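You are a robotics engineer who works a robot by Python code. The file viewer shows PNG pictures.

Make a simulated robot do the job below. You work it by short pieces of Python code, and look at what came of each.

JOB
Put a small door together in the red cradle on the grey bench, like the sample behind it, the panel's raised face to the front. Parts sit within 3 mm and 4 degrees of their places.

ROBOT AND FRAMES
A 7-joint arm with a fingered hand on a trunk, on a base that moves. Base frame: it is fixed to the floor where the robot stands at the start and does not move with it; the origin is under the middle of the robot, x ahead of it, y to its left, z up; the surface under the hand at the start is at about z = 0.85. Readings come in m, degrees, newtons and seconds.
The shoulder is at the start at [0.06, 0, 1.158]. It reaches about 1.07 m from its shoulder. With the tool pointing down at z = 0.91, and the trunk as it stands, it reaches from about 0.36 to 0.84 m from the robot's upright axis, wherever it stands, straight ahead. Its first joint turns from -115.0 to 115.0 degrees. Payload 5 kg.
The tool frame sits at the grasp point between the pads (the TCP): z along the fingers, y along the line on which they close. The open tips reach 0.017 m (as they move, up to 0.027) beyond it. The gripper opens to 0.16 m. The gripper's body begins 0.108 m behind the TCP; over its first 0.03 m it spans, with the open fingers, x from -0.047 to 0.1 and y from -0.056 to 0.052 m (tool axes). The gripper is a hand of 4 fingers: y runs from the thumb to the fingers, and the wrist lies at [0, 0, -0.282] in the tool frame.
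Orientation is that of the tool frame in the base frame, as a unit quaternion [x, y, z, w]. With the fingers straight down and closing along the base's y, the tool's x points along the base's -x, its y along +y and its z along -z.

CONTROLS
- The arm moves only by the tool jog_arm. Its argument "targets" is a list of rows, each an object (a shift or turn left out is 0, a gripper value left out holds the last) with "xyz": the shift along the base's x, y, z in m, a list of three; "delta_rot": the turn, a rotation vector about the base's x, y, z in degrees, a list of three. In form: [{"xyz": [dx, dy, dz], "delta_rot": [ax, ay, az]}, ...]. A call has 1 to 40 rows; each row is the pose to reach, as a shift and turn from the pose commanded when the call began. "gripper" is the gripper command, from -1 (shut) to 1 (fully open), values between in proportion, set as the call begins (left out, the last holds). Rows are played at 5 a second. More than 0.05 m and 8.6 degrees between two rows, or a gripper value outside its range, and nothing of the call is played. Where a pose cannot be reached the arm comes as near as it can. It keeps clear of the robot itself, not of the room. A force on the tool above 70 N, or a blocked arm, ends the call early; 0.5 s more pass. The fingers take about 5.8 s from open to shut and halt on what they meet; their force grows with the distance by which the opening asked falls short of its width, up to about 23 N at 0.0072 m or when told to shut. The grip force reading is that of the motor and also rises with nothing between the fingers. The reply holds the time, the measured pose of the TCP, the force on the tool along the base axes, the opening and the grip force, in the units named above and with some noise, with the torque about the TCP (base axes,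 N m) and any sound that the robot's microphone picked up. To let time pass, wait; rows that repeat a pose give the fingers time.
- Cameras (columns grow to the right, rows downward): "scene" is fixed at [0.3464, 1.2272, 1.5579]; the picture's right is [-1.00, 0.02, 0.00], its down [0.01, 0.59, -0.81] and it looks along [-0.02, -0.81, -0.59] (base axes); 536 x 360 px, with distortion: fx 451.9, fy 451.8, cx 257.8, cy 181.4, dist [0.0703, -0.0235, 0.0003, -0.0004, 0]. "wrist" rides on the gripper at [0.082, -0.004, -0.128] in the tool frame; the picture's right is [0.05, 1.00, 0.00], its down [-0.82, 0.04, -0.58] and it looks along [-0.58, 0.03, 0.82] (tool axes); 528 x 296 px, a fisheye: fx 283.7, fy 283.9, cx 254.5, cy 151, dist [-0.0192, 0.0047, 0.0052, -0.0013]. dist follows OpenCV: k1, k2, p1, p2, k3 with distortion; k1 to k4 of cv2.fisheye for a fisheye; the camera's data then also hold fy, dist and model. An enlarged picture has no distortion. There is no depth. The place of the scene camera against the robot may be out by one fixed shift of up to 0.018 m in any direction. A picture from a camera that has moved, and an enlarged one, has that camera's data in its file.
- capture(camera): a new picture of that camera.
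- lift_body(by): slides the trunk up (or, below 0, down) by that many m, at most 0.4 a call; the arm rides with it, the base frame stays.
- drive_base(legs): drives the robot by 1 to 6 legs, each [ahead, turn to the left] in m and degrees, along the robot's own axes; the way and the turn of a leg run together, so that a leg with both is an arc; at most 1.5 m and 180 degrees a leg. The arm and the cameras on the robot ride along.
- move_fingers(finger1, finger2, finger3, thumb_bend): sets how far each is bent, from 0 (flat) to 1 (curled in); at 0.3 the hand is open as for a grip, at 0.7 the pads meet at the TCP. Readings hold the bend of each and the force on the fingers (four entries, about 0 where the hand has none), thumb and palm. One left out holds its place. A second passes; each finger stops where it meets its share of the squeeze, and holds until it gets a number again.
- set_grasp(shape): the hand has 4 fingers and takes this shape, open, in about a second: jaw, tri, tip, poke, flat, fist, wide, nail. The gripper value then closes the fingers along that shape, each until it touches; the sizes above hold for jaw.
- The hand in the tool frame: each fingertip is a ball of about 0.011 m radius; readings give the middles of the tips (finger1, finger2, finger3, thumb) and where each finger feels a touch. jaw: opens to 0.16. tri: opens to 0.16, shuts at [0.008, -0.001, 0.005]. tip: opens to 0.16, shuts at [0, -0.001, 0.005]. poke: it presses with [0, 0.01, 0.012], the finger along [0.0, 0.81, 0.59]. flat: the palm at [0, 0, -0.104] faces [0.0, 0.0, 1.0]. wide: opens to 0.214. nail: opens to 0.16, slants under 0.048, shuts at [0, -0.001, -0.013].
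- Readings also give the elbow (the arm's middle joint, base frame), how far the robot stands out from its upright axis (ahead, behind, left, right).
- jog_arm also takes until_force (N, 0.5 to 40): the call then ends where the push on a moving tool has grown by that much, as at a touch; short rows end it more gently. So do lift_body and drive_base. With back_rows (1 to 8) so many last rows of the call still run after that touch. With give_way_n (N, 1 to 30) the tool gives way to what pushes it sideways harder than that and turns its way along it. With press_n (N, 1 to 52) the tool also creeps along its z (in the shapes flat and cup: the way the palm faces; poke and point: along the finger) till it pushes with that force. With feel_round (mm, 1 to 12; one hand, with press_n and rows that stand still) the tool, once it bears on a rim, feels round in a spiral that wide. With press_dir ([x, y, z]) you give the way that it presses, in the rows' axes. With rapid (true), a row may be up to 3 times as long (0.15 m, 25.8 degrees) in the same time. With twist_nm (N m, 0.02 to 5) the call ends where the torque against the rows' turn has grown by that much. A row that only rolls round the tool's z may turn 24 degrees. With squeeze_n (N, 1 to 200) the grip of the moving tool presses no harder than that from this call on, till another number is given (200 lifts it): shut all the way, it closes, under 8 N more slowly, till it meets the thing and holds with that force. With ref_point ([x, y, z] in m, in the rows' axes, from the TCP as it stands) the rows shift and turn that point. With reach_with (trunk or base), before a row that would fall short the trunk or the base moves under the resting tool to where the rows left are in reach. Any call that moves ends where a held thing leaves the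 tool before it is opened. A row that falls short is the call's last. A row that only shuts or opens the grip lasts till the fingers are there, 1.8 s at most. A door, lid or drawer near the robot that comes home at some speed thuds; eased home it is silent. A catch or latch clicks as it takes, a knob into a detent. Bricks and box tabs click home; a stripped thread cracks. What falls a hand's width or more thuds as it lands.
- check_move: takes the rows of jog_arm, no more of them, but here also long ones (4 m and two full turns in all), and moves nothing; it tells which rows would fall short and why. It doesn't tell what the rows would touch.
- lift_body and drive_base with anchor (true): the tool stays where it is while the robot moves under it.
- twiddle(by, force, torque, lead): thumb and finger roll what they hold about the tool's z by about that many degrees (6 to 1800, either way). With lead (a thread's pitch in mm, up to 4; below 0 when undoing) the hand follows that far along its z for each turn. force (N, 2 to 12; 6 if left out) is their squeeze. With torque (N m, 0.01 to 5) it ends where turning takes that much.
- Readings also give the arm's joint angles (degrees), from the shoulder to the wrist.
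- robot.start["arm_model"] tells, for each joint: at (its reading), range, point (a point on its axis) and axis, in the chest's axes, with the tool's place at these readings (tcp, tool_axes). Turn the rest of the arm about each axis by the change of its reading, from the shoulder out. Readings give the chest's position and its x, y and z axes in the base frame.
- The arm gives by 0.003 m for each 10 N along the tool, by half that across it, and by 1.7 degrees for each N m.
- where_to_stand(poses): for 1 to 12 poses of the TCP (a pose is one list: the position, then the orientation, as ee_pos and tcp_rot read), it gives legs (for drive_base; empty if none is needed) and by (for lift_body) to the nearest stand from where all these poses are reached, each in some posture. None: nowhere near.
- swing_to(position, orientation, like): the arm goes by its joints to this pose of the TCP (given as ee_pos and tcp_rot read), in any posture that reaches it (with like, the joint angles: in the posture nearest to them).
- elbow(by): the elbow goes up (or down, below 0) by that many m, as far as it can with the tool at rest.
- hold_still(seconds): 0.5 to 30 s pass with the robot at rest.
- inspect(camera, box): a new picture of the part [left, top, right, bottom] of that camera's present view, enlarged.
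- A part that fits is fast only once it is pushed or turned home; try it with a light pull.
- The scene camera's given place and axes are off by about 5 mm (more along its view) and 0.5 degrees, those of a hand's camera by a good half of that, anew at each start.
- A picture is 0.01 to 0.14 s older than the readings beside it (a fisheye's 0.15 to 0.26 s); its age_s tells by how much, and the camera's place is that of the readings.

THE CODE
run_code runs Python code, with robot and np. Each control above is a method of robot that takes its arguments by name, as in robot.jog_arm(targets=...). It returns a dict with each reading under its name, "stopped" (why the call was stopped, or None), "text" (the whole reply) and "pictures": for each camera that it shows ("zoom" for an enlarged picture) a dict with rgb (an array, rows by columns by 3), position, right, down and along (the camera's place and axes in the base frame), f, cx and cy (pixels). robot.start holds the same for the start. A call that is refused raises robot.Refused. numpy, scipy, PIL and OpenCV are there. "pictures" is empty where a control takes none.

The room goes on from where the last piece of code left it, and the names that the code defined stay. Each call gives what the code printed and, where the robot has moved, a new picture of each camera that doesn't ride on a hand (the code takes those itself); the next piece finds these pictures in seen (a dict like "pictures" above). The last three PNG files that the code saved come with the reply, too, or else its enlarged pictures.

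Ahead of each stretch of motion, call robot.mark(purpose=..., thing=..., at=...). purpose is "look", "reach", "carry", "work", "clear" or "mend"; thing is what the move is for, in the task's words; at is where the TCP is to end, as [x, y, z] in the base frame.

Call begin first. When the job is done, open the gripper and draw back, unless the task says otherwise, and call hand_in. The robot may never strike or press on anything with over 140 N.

Request:
begin()

```text
The code runs in /workdir/runs/start0.
time_s: 0.0
ee_pos: [0.4643, 0.2856, 1.1726]
tcp_rot: [0.0, 1.0, 0.0, 0.001]
ft_force: [0.4, 0.5, -0.2]
moment: [-0.01, 0.02, 0.02]
finger_gap: 0.1601
gripper_force: 0.1
shape: jaw
bend: [0.3, 0.3, 0.3, 0.3]
finger forces: [0.0, 0.0, 0.1, 0.0, 0.0, 0.1]
fingertips: [[0.0293, 0.0905, 0.0065], [-0.0003, 0.0896, 0.0067], [-0.0291, 0.0902, 0.0064], [0.0001, -0.0916, 0.0035]]
joint angles: [-12.8, 11.2, 25.7, 97.0, -30.3, 86.8, -75.7]
elbow: [0.1639, 0.0408, 1.5312]
trunk travel left (down, up): [-0.767, 0.223]
robot x, y, heading: [-0.0029, 0.002, -0.2]
stands out: [0.519, 0.302, 0.388, 0.345]
chest position: [-0.0008, 0.0011, 1.1578]
chest axes: [[1.0, 0.0, 0.0], [0.0, 1.0, -0.0001], [0.0, 0.0001, 1.0]]
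at 0 s; pictures: scene
```

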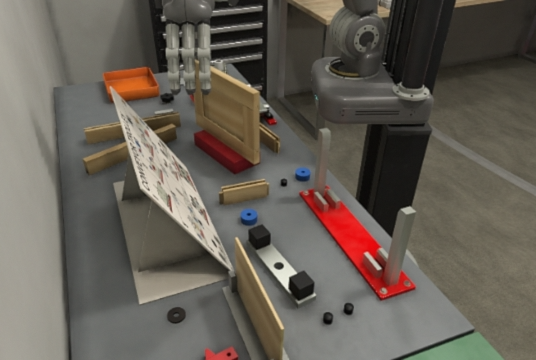

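```python
from PIL import Image
import cv2, json
print({k:v for k,v in robot.start.items() if k not in('pictures','text')})
def save(p,name,s=1):
    im=Image.fromarray(np.asarray(p['rgb']).astype(np.uint8))
    if s!=1: im=im.resize((int(im.width*s),int(im.height*s)),Image.LANCZOS)
    im.save(name)
r=robot.capture(camera='scene'); S0=r['pictures']['scene']; save(S0,'s0.png',2.5)
print({k:v for k,v in S0.items() if k!='rgb'})
r=robot.capture(camera='wrist'); W0=r['pictures']['wrist']; save(W0,'w0.png',2.5)
print({k:v for k,v in W0.items() if k!='rgb'})
```

```text
{'stopped': None, 'time_s': 0.0, 'ee_pos': [0.4643, 0.2856, 1.1726], 'tcp_rot': [0.0, 1.0, 0.0, 0.001], 'ft_force': [0.4, 0.5, -0.2], 'moment': [-0.01, 0.02, 0.02], 'finger_gap': 0.1601, 'gripper_force': 0.1, 'shape': 'jaw', 'bend': [0.3, 0.3, 0.3, 0.3], 'finger forces': [0.0, 0.0, 0.1, 0.0, 0.0, 0.1], 'fingertips': [[0.0293, 0.0905, 0.0065], [-0.0003, 0.0896, 0.0067], [-0.0291, 0.0902, 0.0064], [0.0001, -0.0916, 0.0035]], 'joint angles': [-12.8, 11.2, 25.7, 97.0, -30.3, 86.8, -75.7], 'elbow': [0.1639, 0.0408, 1.5312], 'trunk travel left (down, up)': [-0.767, 0.223], 'robot x, y, heading': [-0.0029, 0.002, -0.2], 'stands out': [0.519, 0.302, 0.388, 0.345], 'chest position': [-0.0008, 0.0011, 1.1578], 'chest axes': [[1.0, 0.0, 0.0], [0.0, 1.0, -0.0001], [0.0, 0.0001, 1.0]], 'arm_model': {'at': [-12.84, 11.17, 25.72, 96.96, -30.31, 86.75, -75.7], 'range': [[-112.0, 112.0], [-18.0, 155.0], [-147.0, 147.0], [2.0, 147.0], [-164.0, 164.0], [-164.0, 164.0], [-172.0, 172.0]], 'point': [[0.06, -0.0002, -0.0999], [0.06, -0.0002, 0.0001], [0.0819, 0.0048, 0.1139], [0.1633, 0.0409, 0.3727], [0.2671, 0.1223, 0.3737], [0.464, 0.2853, 0.2956], [0.464, 0.2853, 0.2256]], 'axis': [[0.0, 0.0001, -1.0], [-0.2222, 0.975, 0.0001],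 [0.1889, 0.0429, 0.9811], [-0.6153, 0.7838, 0.0842], [0.7368, 0.6097, -0.2921], [-0.2139, 0.8395, -0.4995], [0.0001, 0.0009, -1.0]], 'slides': [False, False, False, False, False, False, False], 'tcp': [0.4641, 0.2855, 0.0139], 'tool_axes': [[-1.0, 0.0, -0.0001], [0.0, 1.0, 0.0009], [0.0001, 0.0009, -1.0]]}}
{'position': array([0.3464, 1.2272, 1.5579]), 'right': array([-0.9998,  0.0186,  0.    ]), 'down': array([ 0.0109,  0.5874, -0.8092]), 'along': array([-0.0151, -0.8091, -0.5875]), 'f': 451.9, 'cx': 257.8, 'cy': 181.4, 'fy': 451.8, 'dist': array([ 0.0703, -0.0235,  0.0003, -0.0004,  0.    ]), 'model': 'radial', 'age_s': 0.119}
{'position': array([0.382 , 0.2827, 1.2995]), 'right': array([-0.0523,  0.9987,  0.0021]), 'down': array([0.8157, 0.0415, 0.577 ]), 'along': array([ 0.5761,  0.0318, -0.8168]), 'f': 283.7, 'cx': 254.5, 'cy': 151.0, 'fy': 283.9, 'dist': array([-0.0192,  0.0047,  0.0052, -0.0013]), 'model': 'fisheye', 'age_s': 0.182}
at 0 s; pictures: s0.png, w0.png
```

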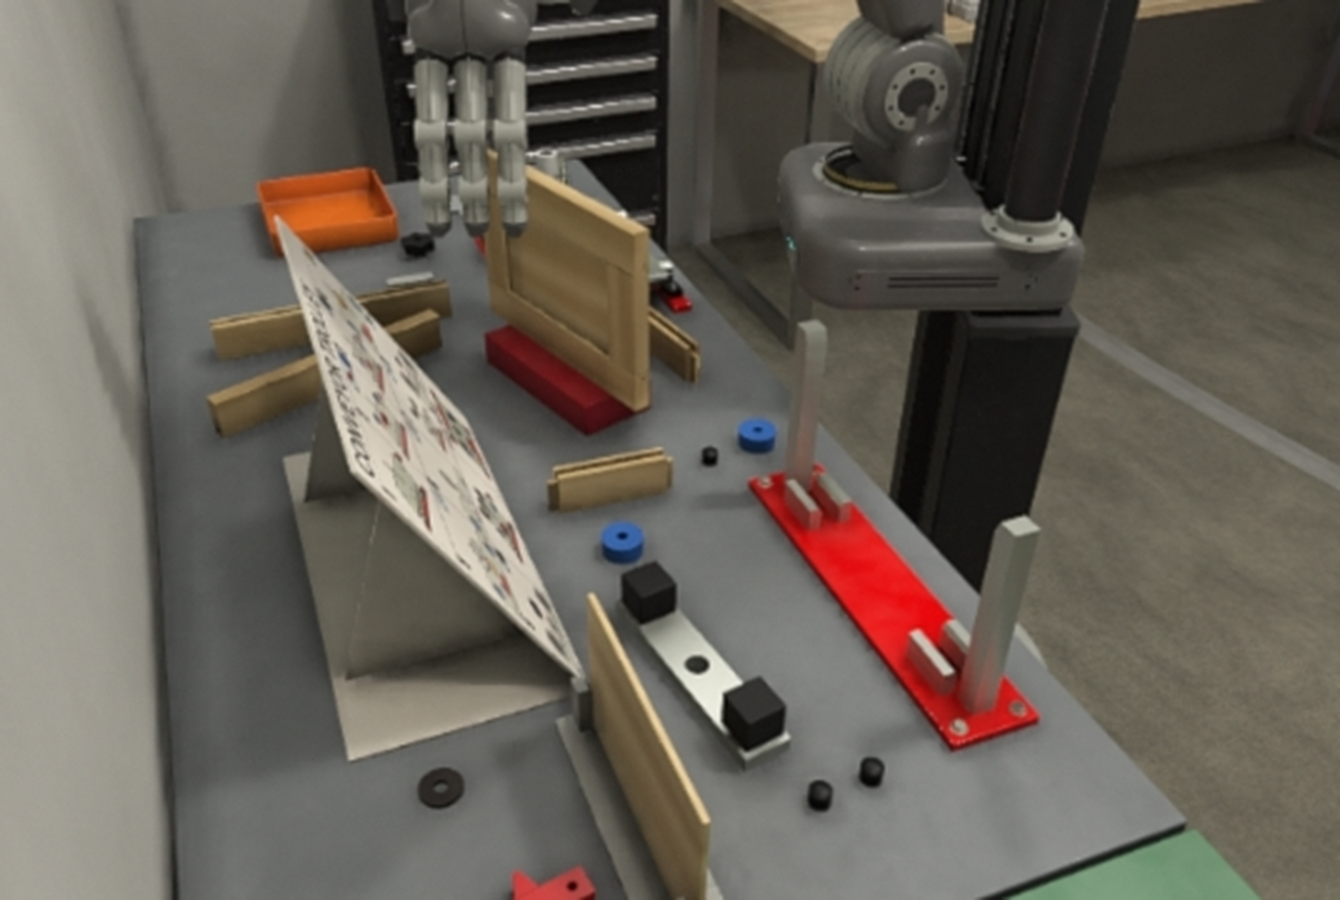

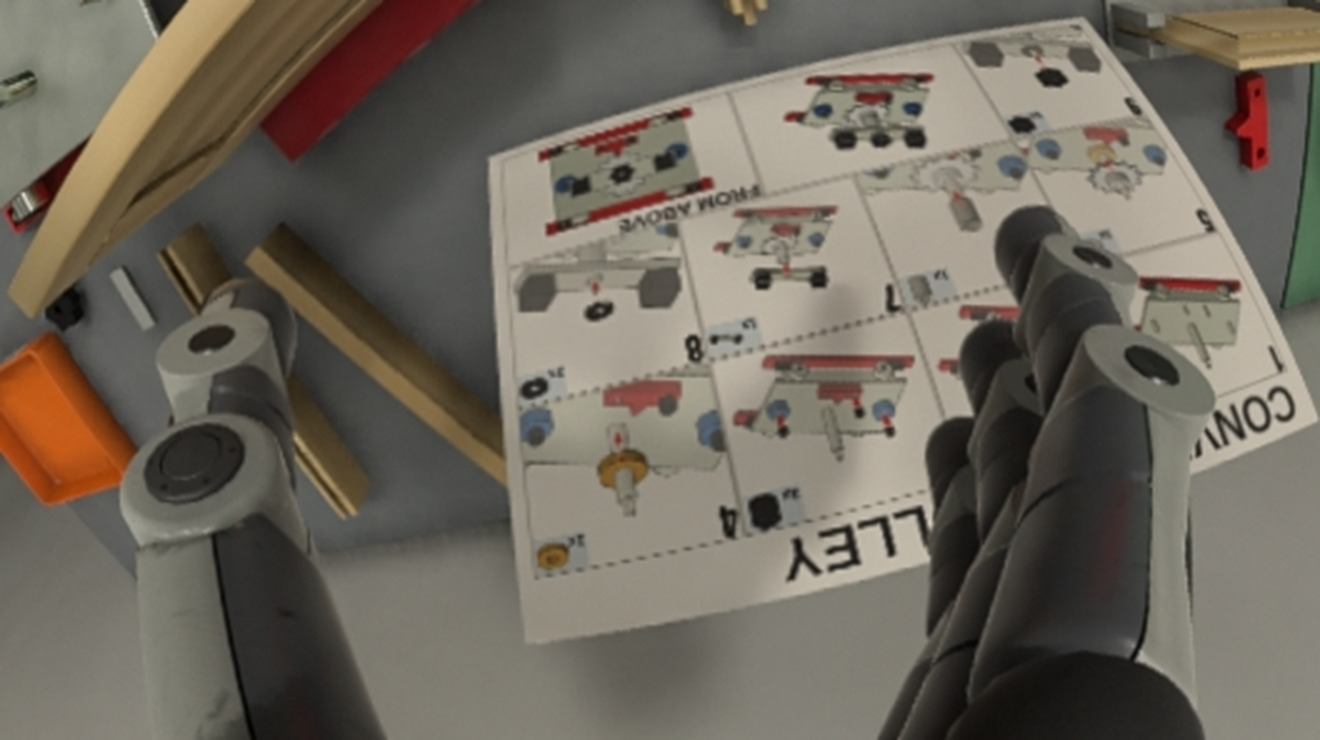

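```python
Z={}
def zoom(name,box,cam='scene',s=1):
    r=robot.inspect(camera=cam,box=list(box)); p=r['pictures']['zoom']; Z[name]=p; save(p,name+'.png',s); 
    print(name,np.asarray(p['rgb']).shape,{k:v for k,v in p.items() if k!='rgb'}); return p
zoom('z_cradle',[280,110,440,310],s=2); zoom('z_sample',[175,50,305,180],s=2); zoom('z_stiles',[70,95,200,185],s=2);
```

```text
z_cradle (357, 536, 3) {'position': array([0.3464, 1.2272, 1.5579]), 'right': array([-0.9998,  0.0186,  0.    ]), 'down': array([ 0.0109,  0.5874, -0.8092]), 'along': array([-0.0151, -0.8091, -0.5875]), 'f': 810.8, 'cx': 86.3, 'cy': 127.8, 'age_s': 0.119}
z_sample (357, 536, 3) {'position': array([0.3464, 1.2272, 1.5579]), 'right': array([-0.9998,  0.0186,  0.    ]), 'down': array([ 0.0109,  0.5874, -0.8092]), 'along': array([-0.0151, -0.8091, -0.5875]), 'f': 1248.5, 'cx': 316.8, 'cy': 361.1, 'age_s': 0.119}
z_stiles (357, 536, 3) {'position': array([0.3464, 1.2272, 1.5579]), 'right': array([-0.9998,  0.0186,  0.    ]), 'down': array([ 0.0109,  0.5874, -0.8092]), 'along': array([-0.0151, -0.8091, -0.5875]), 'f': 1799.7, 'cx': 752.3, 'cy': 343.0, 'age_s': 0.119}
at 0 s; pictures: z_cradle.png, z_sample.png, z_stiles.png
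```

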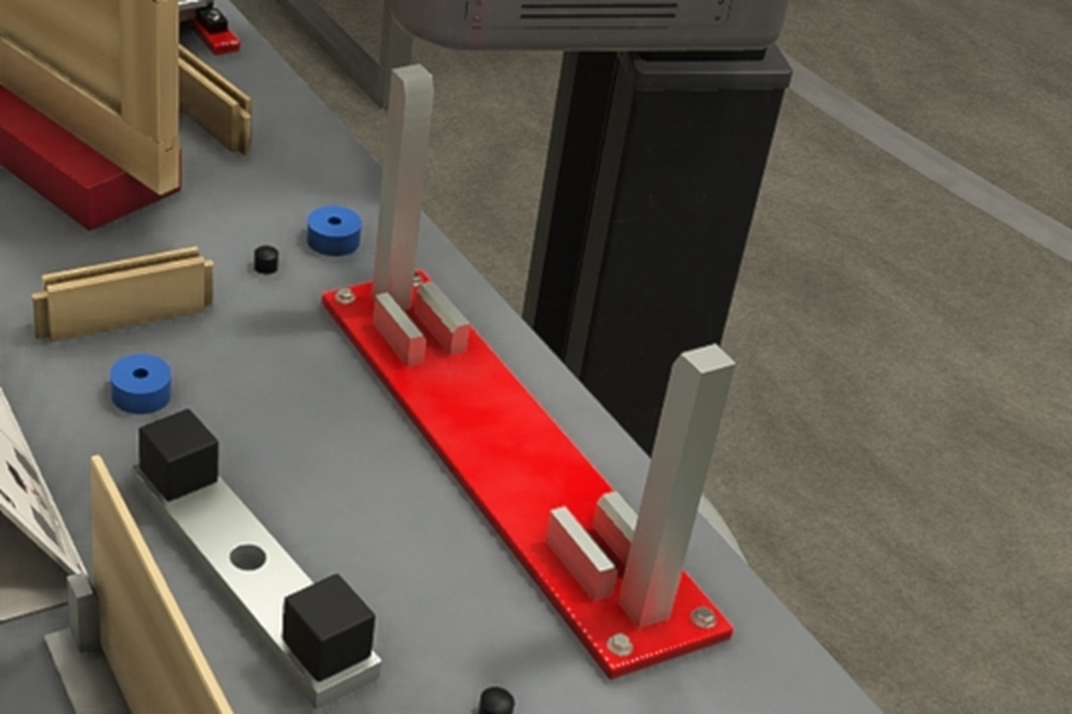

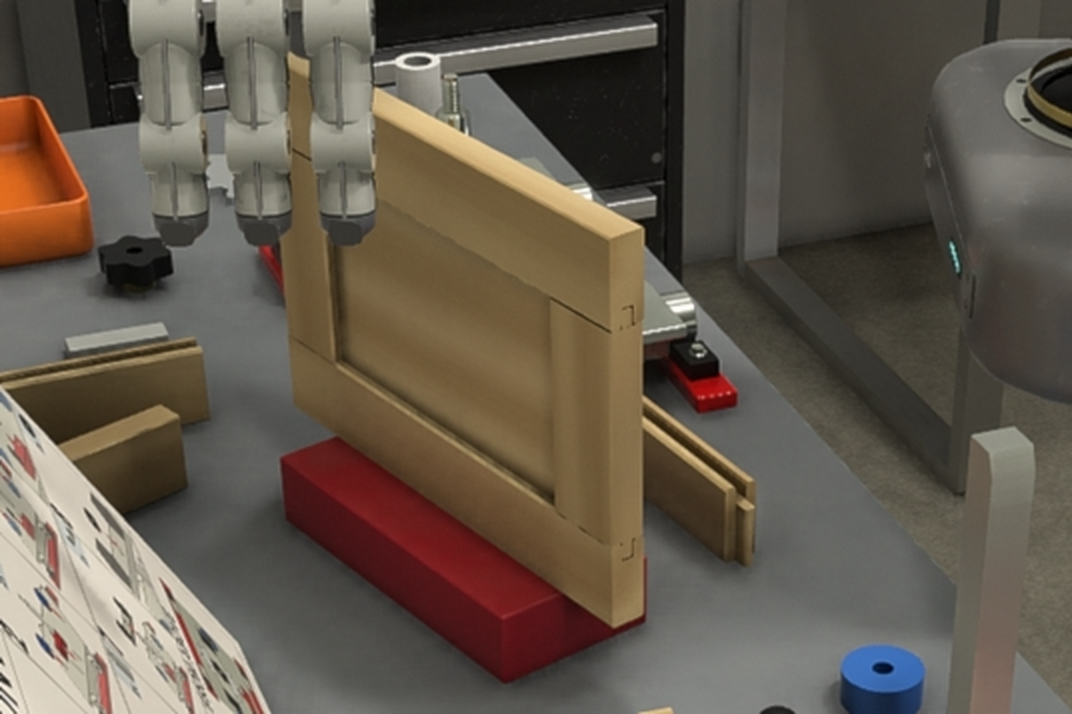

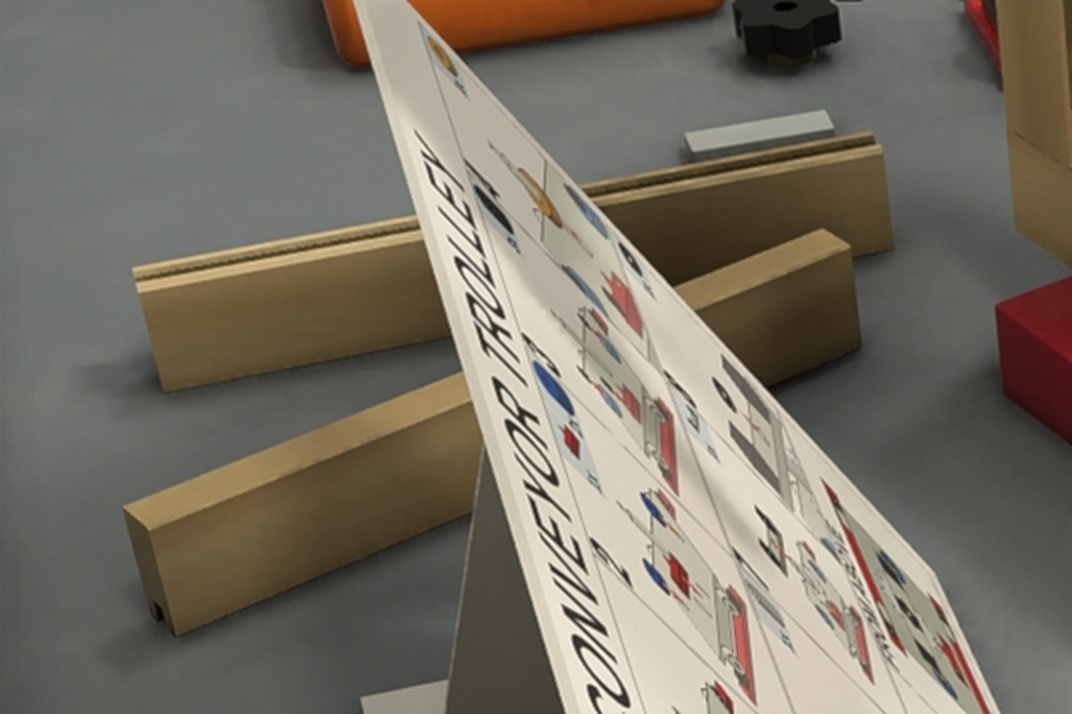

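```python
zoom('z_panel',[190,225,330,360],s=2); zoom('z_railA',[205,165,295,225],s=2); zoom('z_railB',[230,105,320,165],s=2);
```

```text
z_panel (357, 536, 3) {'position': array([0.3464, 1.2272, 1.5579]), 'right': array([-0.9998,  0.0186,  0.    ]), 'down': array([ 0.0109,  0.5874, -0.8092]), 'along': array([-0.0151, -0.8091, -0.5875]), 'f': 1211.9, 'cx': 262.0, 'cy': -116.8, 'age_s': 0.119}
z_railA (357, 536, 3) {'position': array([0.3464, 1.2272, 1.5579]), 'right': array([-0.9998,  0.0186,  0.    ]), 'down': array([ 0.0109,  0.5874, -0.8092]), 'along': array([-0.0151, -0.8091, -0.5875]), 'f': 2692.2, 'cx': 314.2, 'cy': 97.4, 'age_s': 0.119}
z_railB (357, 536, 3) {'position': array([0.3464, 1.2272, 1.5579]), 'right': array([-0.9998,  0.0186,  0.    ]), 'down': array([ 0.0109,  0.5874, -0.8092]), 'along': array([-0.0151, -0.8091, -0.5875]), 'f': 2694.6, 'cx': 165.6, 'cy': 454.9, 'age_s': 0.119}
at 0 s; pictures: z_panel.png, z_railA.png, z_railB.png
```

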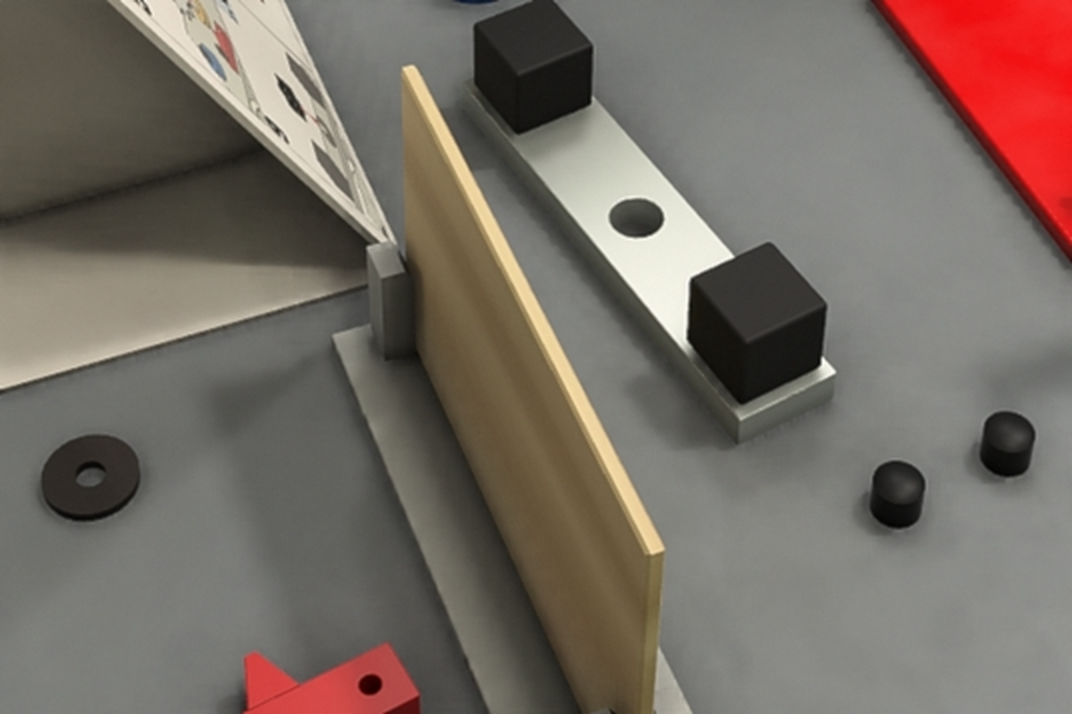

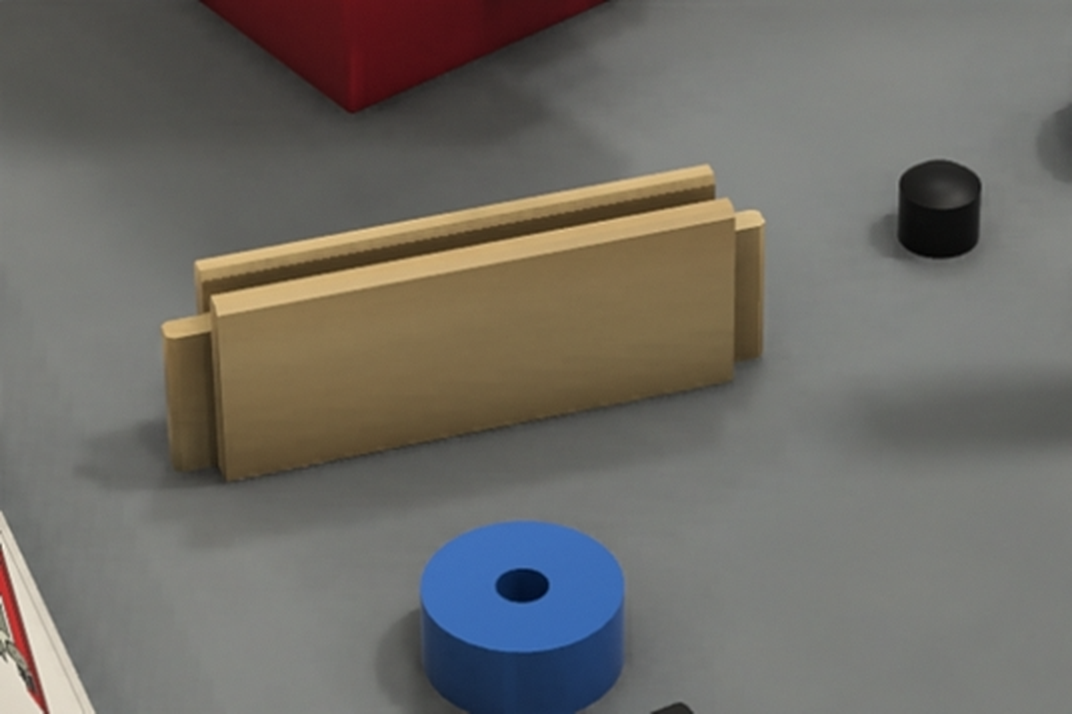

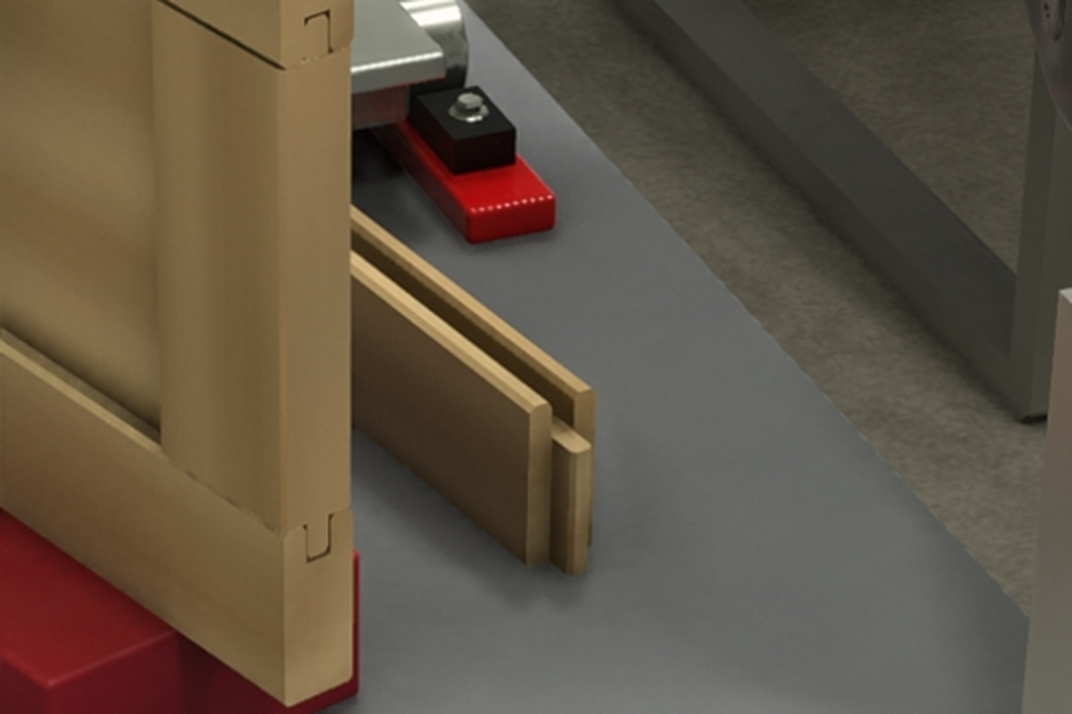

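```python
from scipy.spatial.transform import Rotation as Rot
from scipy.optimize import least_squares
np.set_printoptions(precision=4,suppress=True,linewidth=160)
def camR(p): return np.array([p['right'],p['down'],p['along']],float).T
def Kof(p): return np.array([[p['f'],0,p['cx']],[0,p.get('fy',p['f']),p['cy']],[0,0,1.]])
def ray(p,u,v,s=1):
    if s!=1: u=(u+.5)/s-.5; v=(v+.5)/s-.5
    K=Kof(p); m=p.get('model')
    if m=='fisheye': x=cv2.fisheye.undistortPoints(np.array([[[u,v]]],float),K,np.array(p['dist'],float))[0,0]
    elif m=='radial': x=cv2.undistortPoints(np.array([[[u,v]]],float),K,np.array(p['dist'],float))[0,0]
    else: x=np.array([(u-K[0,2])/K[0,0],(v-K[1,2])/K[1,1]])
    d=camR(p)@np.array([x[0],x[1],1.]); return np.array(p['position'],float),d/np.linalg.norm(d)
def onz(p,u,v,z=0.85,s=1):
    o,d=ray(p,u,v,s); return o+d*(z-o[2])/d[2]
def proj(p,P,s=1):
    P=np.atleast_2d(np.array(P,float)); c=(P-np.array(p['position']))@camR(p); K=Kof(p); m=p.get('model')
    if m=='fisheye':
        r=np.hypot(c[:,0],c[:,1]); th=np.arctan2(r,c[:,2]); k=p['dist']; td=th*(1+k[0]*th**2+k[1]*th**4+k[2]*th**6+k[3]*th**8)
        uv=c[:,:2]/np.maximum(r,1e-9)[:,None]*td[:,None]*[K[0,0],K[1,1]]+K[:2,2]
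    elif m=='radial': uv=cv2.projectPoints(c,np.zeros(3),np.zeros(3),K,np.array(p['dist'],float))[0][:,0]
    else: uv=c[:,:2]/c[:,2:]*[K[0,0],K[1,1]]+K[:2,2]
    return (uv+.5)*s-.5
def height(p,u,v,xy,s=1):
    o,d=ray(p,u,v,s); t=np.dot(np.array(xy[:2])-o[:2],d[:2])/np.dot(d[:2],d[:2]); return o+t*d
def tri(obs):
    A=np.zeros((3,3));b=np.zeros(3)
    for o,d in obs:
        M=np.eye(3)-np.outer(d,d);A+=M;b+=M@o
    x=np.linalg.solve(A,b); return x,[np.linalg.norm(np.cross(x-o,d)) for o,d in obs]
print('bench', [onz(S0,u,v,s=2.5) for u,v in [(1185,823),(580,160),(135,218),(178,890),(980,897)]])
p=Z['z_cradle']
print('cradle',[onz(p,u,v,s=2) for u,v in [(611,679),(732,638),(322,303)]])
for n,(u,v) in dict(near=(640,627),far=(392,312)).items():
    b=onz(p,u,v,0.858,s=2);print(n,b)
print(height(p,698,372,onz(p,640,627,0.858,s=2),s=2))
p=Z['z_railA']; a=onz(p,226,481,s=2); b=onz(p,735,378,s=2); print('railA',a,b,np.linalg.norm(a-b),height(p,217,312,a,2),height(p,733,210,b,2))
p=Z['z_railB']; a=onz(p,529,565,s=2); b=onz(p,353,427,s=2); print('railB',a,b,height(p,530,411,a,2))
p=Z['z_stiles']; a=onz(p,164,391,s=2); b=onz(p,893,249,s=2); print('stile up',a,b,np.linalg.norm(a-b),height(p,138,293,a,2),height(p,884,153,b,2))
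a=onz(p,176,636,s=2); b=onz(p,861,345,s=2); print('stile dn',a,b,np.linalg.norm(a-b),height(p,149,529,a,2),height(p,851,245,b,2))
p=Z['z_sample']; print('sample base',[onz(p,u,v,s=2) for u,v in [(505,683),(285,518),(646,620)]])
p=Z['z_panel']; print('rack',[onz(p,u,v,s=2) for u,v in [(333,338),(482,712),(690,712)]])
print('sheet',[onz(S0,u,v,s=2.5) for u,v in [(350,758),(285,458),(580,690)]])
```

```text
bench [array([-0.0551,  0.715 ,  0.85  ]), array([ 0.4205, -0.5769,  0.85  ]), array([ 1.0649, -0.3513,  0.85  ]), array([0.6588, 0.7562, 0.85  ]), array([0.1082, 0.7734, 0.85  ])]
cradle [array([0.0962, 0.6502, 0.85  ]), array([0.0215, 0.6228, 0.85  ]), array([0.2229, 0.3113, 0.85  ])]
near [0.0742 0.6208 0.858 ]
far [0.1762 0.3329 0.858 ]
[0.0766 0.6197 1.0428]
railA [0.4141 0.3521 0.85  ] [0.3068 0.3192 0.85  ] 0.11227407280671367 [0.414  0.3521 0.8942] [0.3077 0.3191 0.8945]
railB [0.2771 0.1091 0.85  ] [0.3189 0.0426 0.85  ] [0.2778 0.109  0.8937]
stile up [0.8308 0.0531 0.85  ] [ 0.5687 -0.0517  0.85  ] 0.2822108148486193 [0.8311 0.0532 0.8924] [ 0.568  -0.0518  0.893 ]
stile dn [0.7813 0.2145 0.85  ] [0.572  0.0239 0.85  ] 0.2830665511090268 [0.7809 0.2143 0.8936] [0.5712 0.0237 0.8936]
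sample base [array([0.3913, 0.2178, 0.85  ]), array([0.5145, 0.0593, 0.85  ]), array([0.3205, 0.163 , 0.85  ])]
rack [array([0.4069, 0.6157, 0.85  ]), array([0.3516, 0.7722, 0.85  ]), array([0.2844, 0.7735, 0.85  ])]
sheet [array([0.5637, 0.6476, 0.85  ]), array([0.708 , 0.2519, 0.85  ]), array([0.3883, 0.5828, 0.85  ])]
at 0 s; pictures: none, as the robot has not moved
```

```python
zoom('w_panel',[435,0,528,60],cam='wrist',s=2); zoom('w_st1',[50,75,150,135],cam='wrist',s=2); zoom('w_st2',[105,140,215,215],cam='wrist',s=2);
```

```text
w_panel (528, 528, 3) {'position': array([0.382 , 0.2827, 1.2995]), 'right': array([-0.0523,  0.9987,  0.0021]), 'down': array([0.8157, 0.0415, 0.577 ]), 'along': array([ 0.5761,  0.0318, -0.8168]), 'f': 532.3, 'cx': -415.8, 'cy': 628.8, 'age_s': 0.182}
w_st1 (528, 528, 3) {'position': array([0.382 , 0.2827, 1.2995]), 'right': array([-0.0523,  0.9987,  0.0021]), 'down': array([0.8157, 0.0415, 0.577 ]), 'along': array([ 0.5761,  0.0318, -0.8168]), 'f': 992.6, 'cx': 912.6, 'cy': 462.6, 'age_s': 0.182}
w_st2 (528, 528, 3) {'position': array([0.382 , 0.2827, 1.2995]), 'right': array([-0.0523,  0.9987,  0.0021]), 'down': array([0.8157, 0.0415, 0.577 ]), 'along': array([ 0.5761,  0.0318, -0.8168]), 'f': 1155.1, 'cx': 690.1, 'cy': 141.0, 'age_s': 0.182}
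at 0 s; pictures: w_panel.png, w_st1.png, w_st2.png
```

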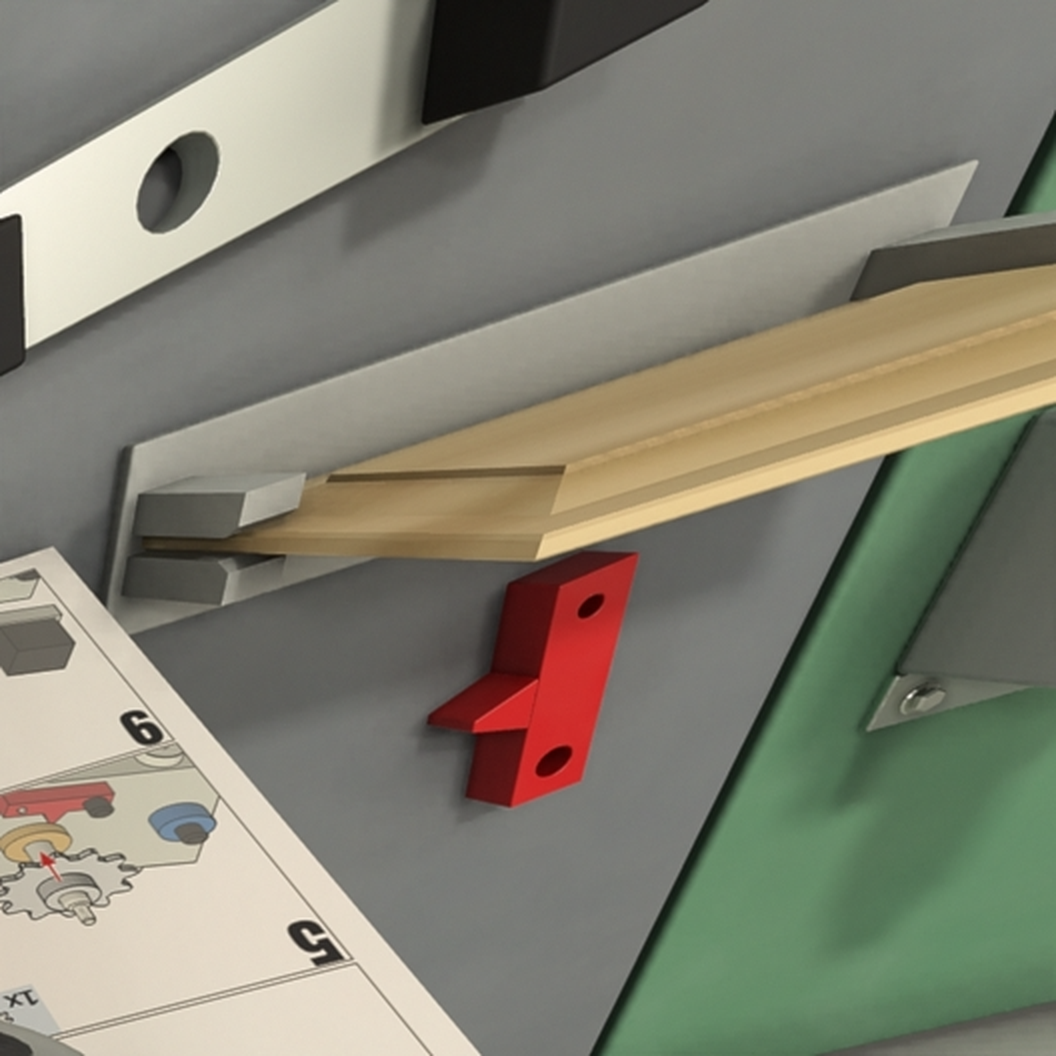

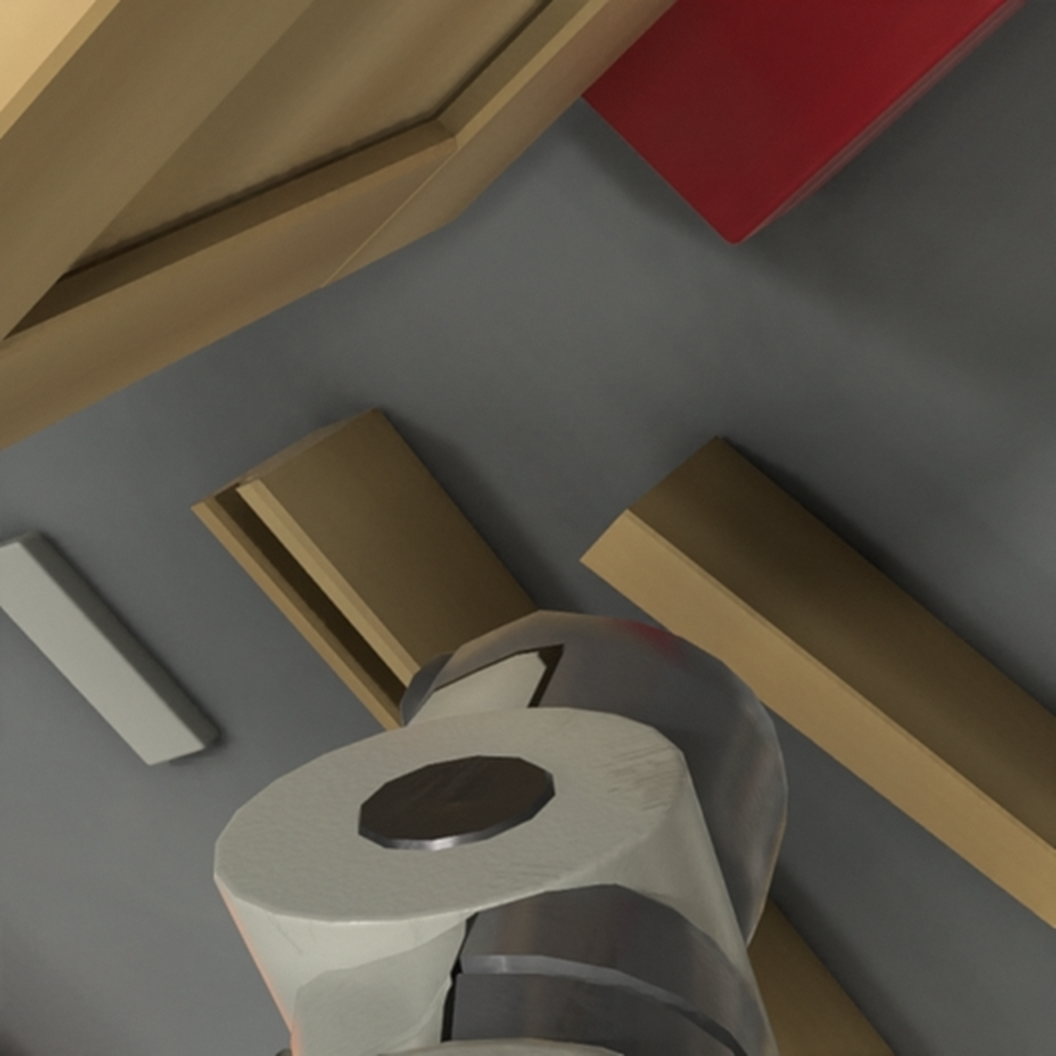

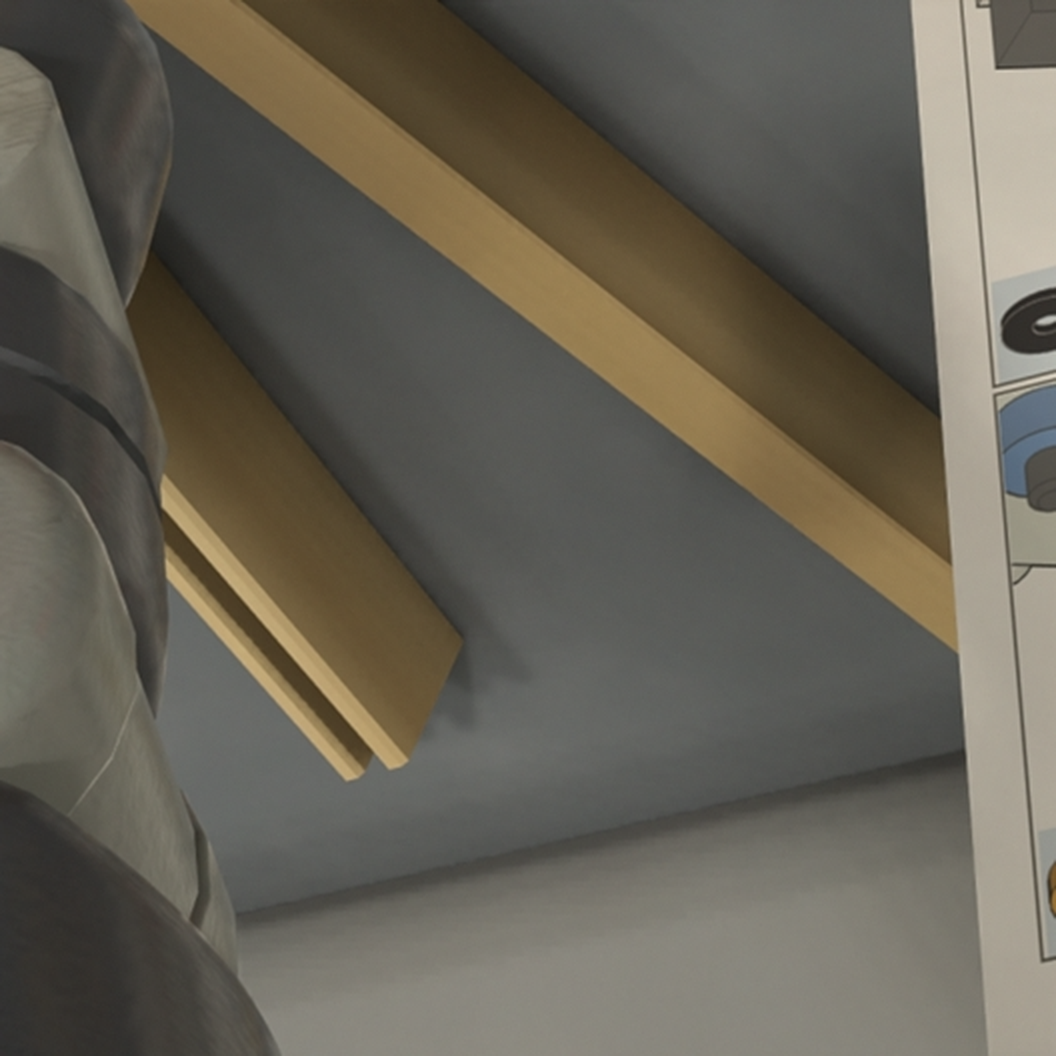

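```python
zoom('z_crL',[345,243,435,303],s=2); zoom('z_crR',[280,165,370,225],s=2); zoom('z_crLt',[360,195,450,255],s=2);
```

```text
z_crL (357, 536, 3) {'position': array([0.3464, 1.2272, 1.5579]), 'right': array([-0.9998,  0.0186,  0.    ]), 'down': array([ 0.0109,  0.5874, -0.8092]), 'along': array([-0.0151, -0.8091, -0.5875]), 'f': 2703.2, 'cx': -515.3, 'cy': -364.8, 'age_s': 0.119}
z_crR (357, 536, 3) {'position': array([0.3464, 1.2272, 1.5579]), 'right': array([-0.9998,  0.0186,  0.    ]), 'down': array([ 0.0109,  0.5874, -0.8092]), 'along': array([-0.0151, -0.8091, -0.5875]), 'f': 2692.2, 'cx': -130.9, 'cy': 97.4, 'age_s': 0.119}
z_crLt (357, 536, 3) {'position': array([0.3464, 1.2272, 1.5579]), 'right': array([-0.9998,  0.0186,  0.    ]), 'down': array([ 0.0109,  0.5874, -0.8092]), 'along': array([-0.0151, -0.8091, -0.5875]), 'f': 2699.5, 'cx': -603.5, 'cy': -80.4, 'age_s': 0.119}
at 0 s; pictures: z_crL.png, z_crR.png, z_crLt.png
```

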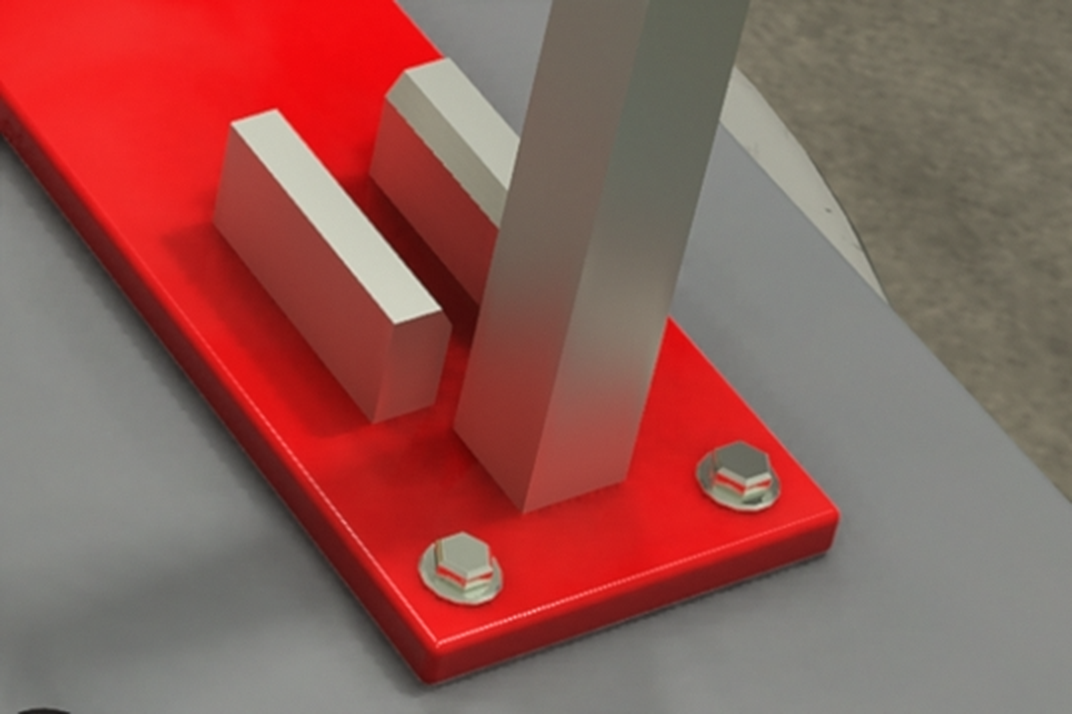

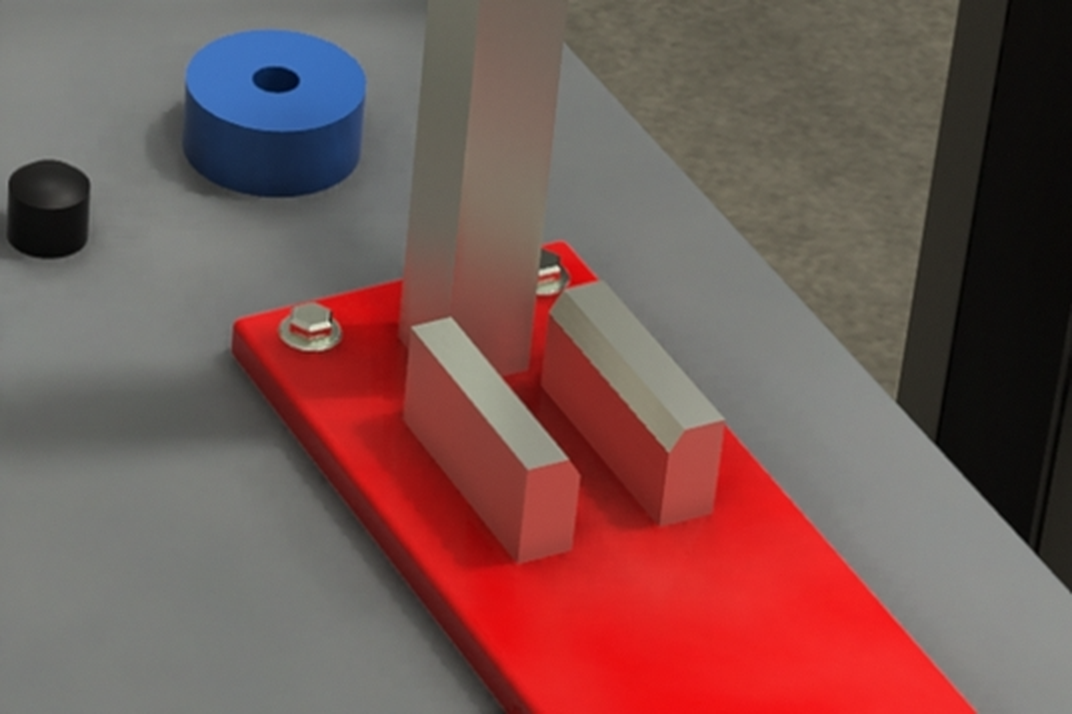

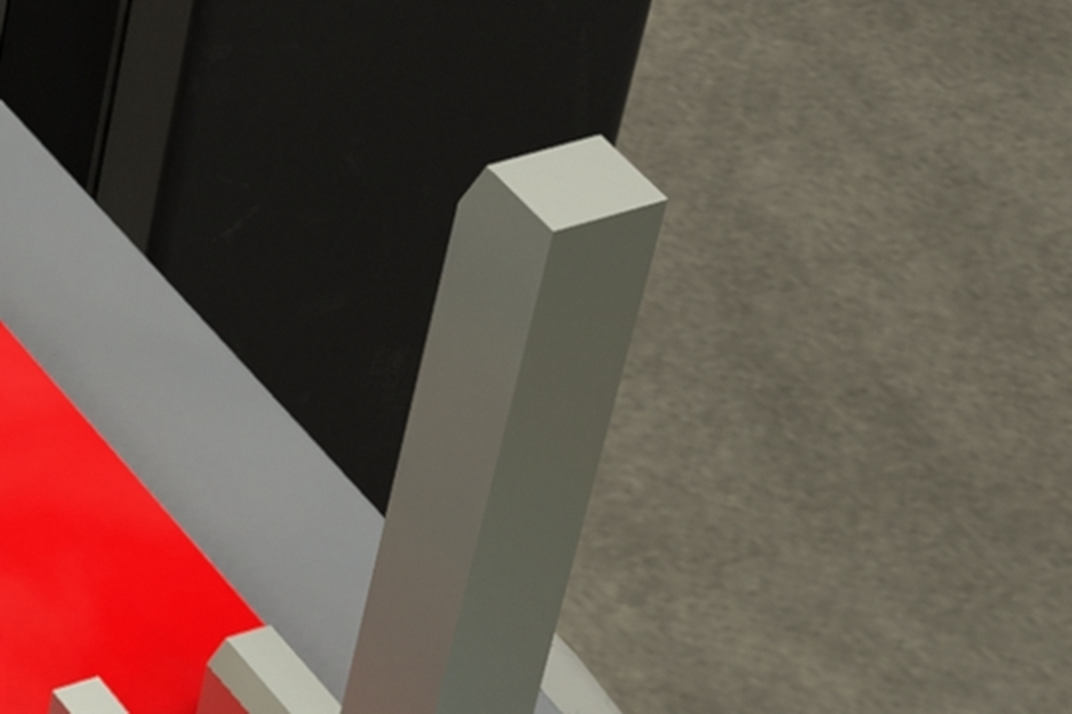

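```python
zoom('z_crRt',[280,115,370,175],s=2); zoom('z_fing',[145,50,235,110],s=2); zoom('w_railA',[250,0,350,20],cam='wrist',s=2);
```

```text
z_crRt (357, 536, 3) {'position': array([0.3464, 1.2272, 1.5579]), 'right': array([-0.9998,  0.0186,  0.    ]), 'down': array([ 0.0109,  0.5874, -0.8092]), 'along': array([-0.0151, -0.8091, -0.5875]), 'f': 2692.2, 'cx': -130.9, 'cy': 395.1, 'age_s': 0.119}
z_fing (357, 536, 3) {'position': array([0.3464, 1.2272, 1.5579]), 'right': array([-0.9998,  0.0186,  0.    ]), 'down': array([ 0.0109,  0.5874, -0.8092]), 'along': array([-0.0151, -0.8091, -0.5875]), 'f': 2703.2, 'cx': 671.1, 'cy': 781.8, 'age_s': 0.119}
w_railA (528, 528, 3) {'position': array([0.382 , 0.2827, 1.2995]), 'right': array([-0.0523,  0.9987,  0.0021]), 'down': array([0.8157, 0.0415, 0.577 ]), 'along': array([ 0.5761,  0.0318, -0.8168]), 'f': 1286.5, 'cx': 22.4, 'cy': 984.7, 'age_s': 0.182}
at 0 s; pictures: z_crRt.png, z_fing.png, w_railA.png
```

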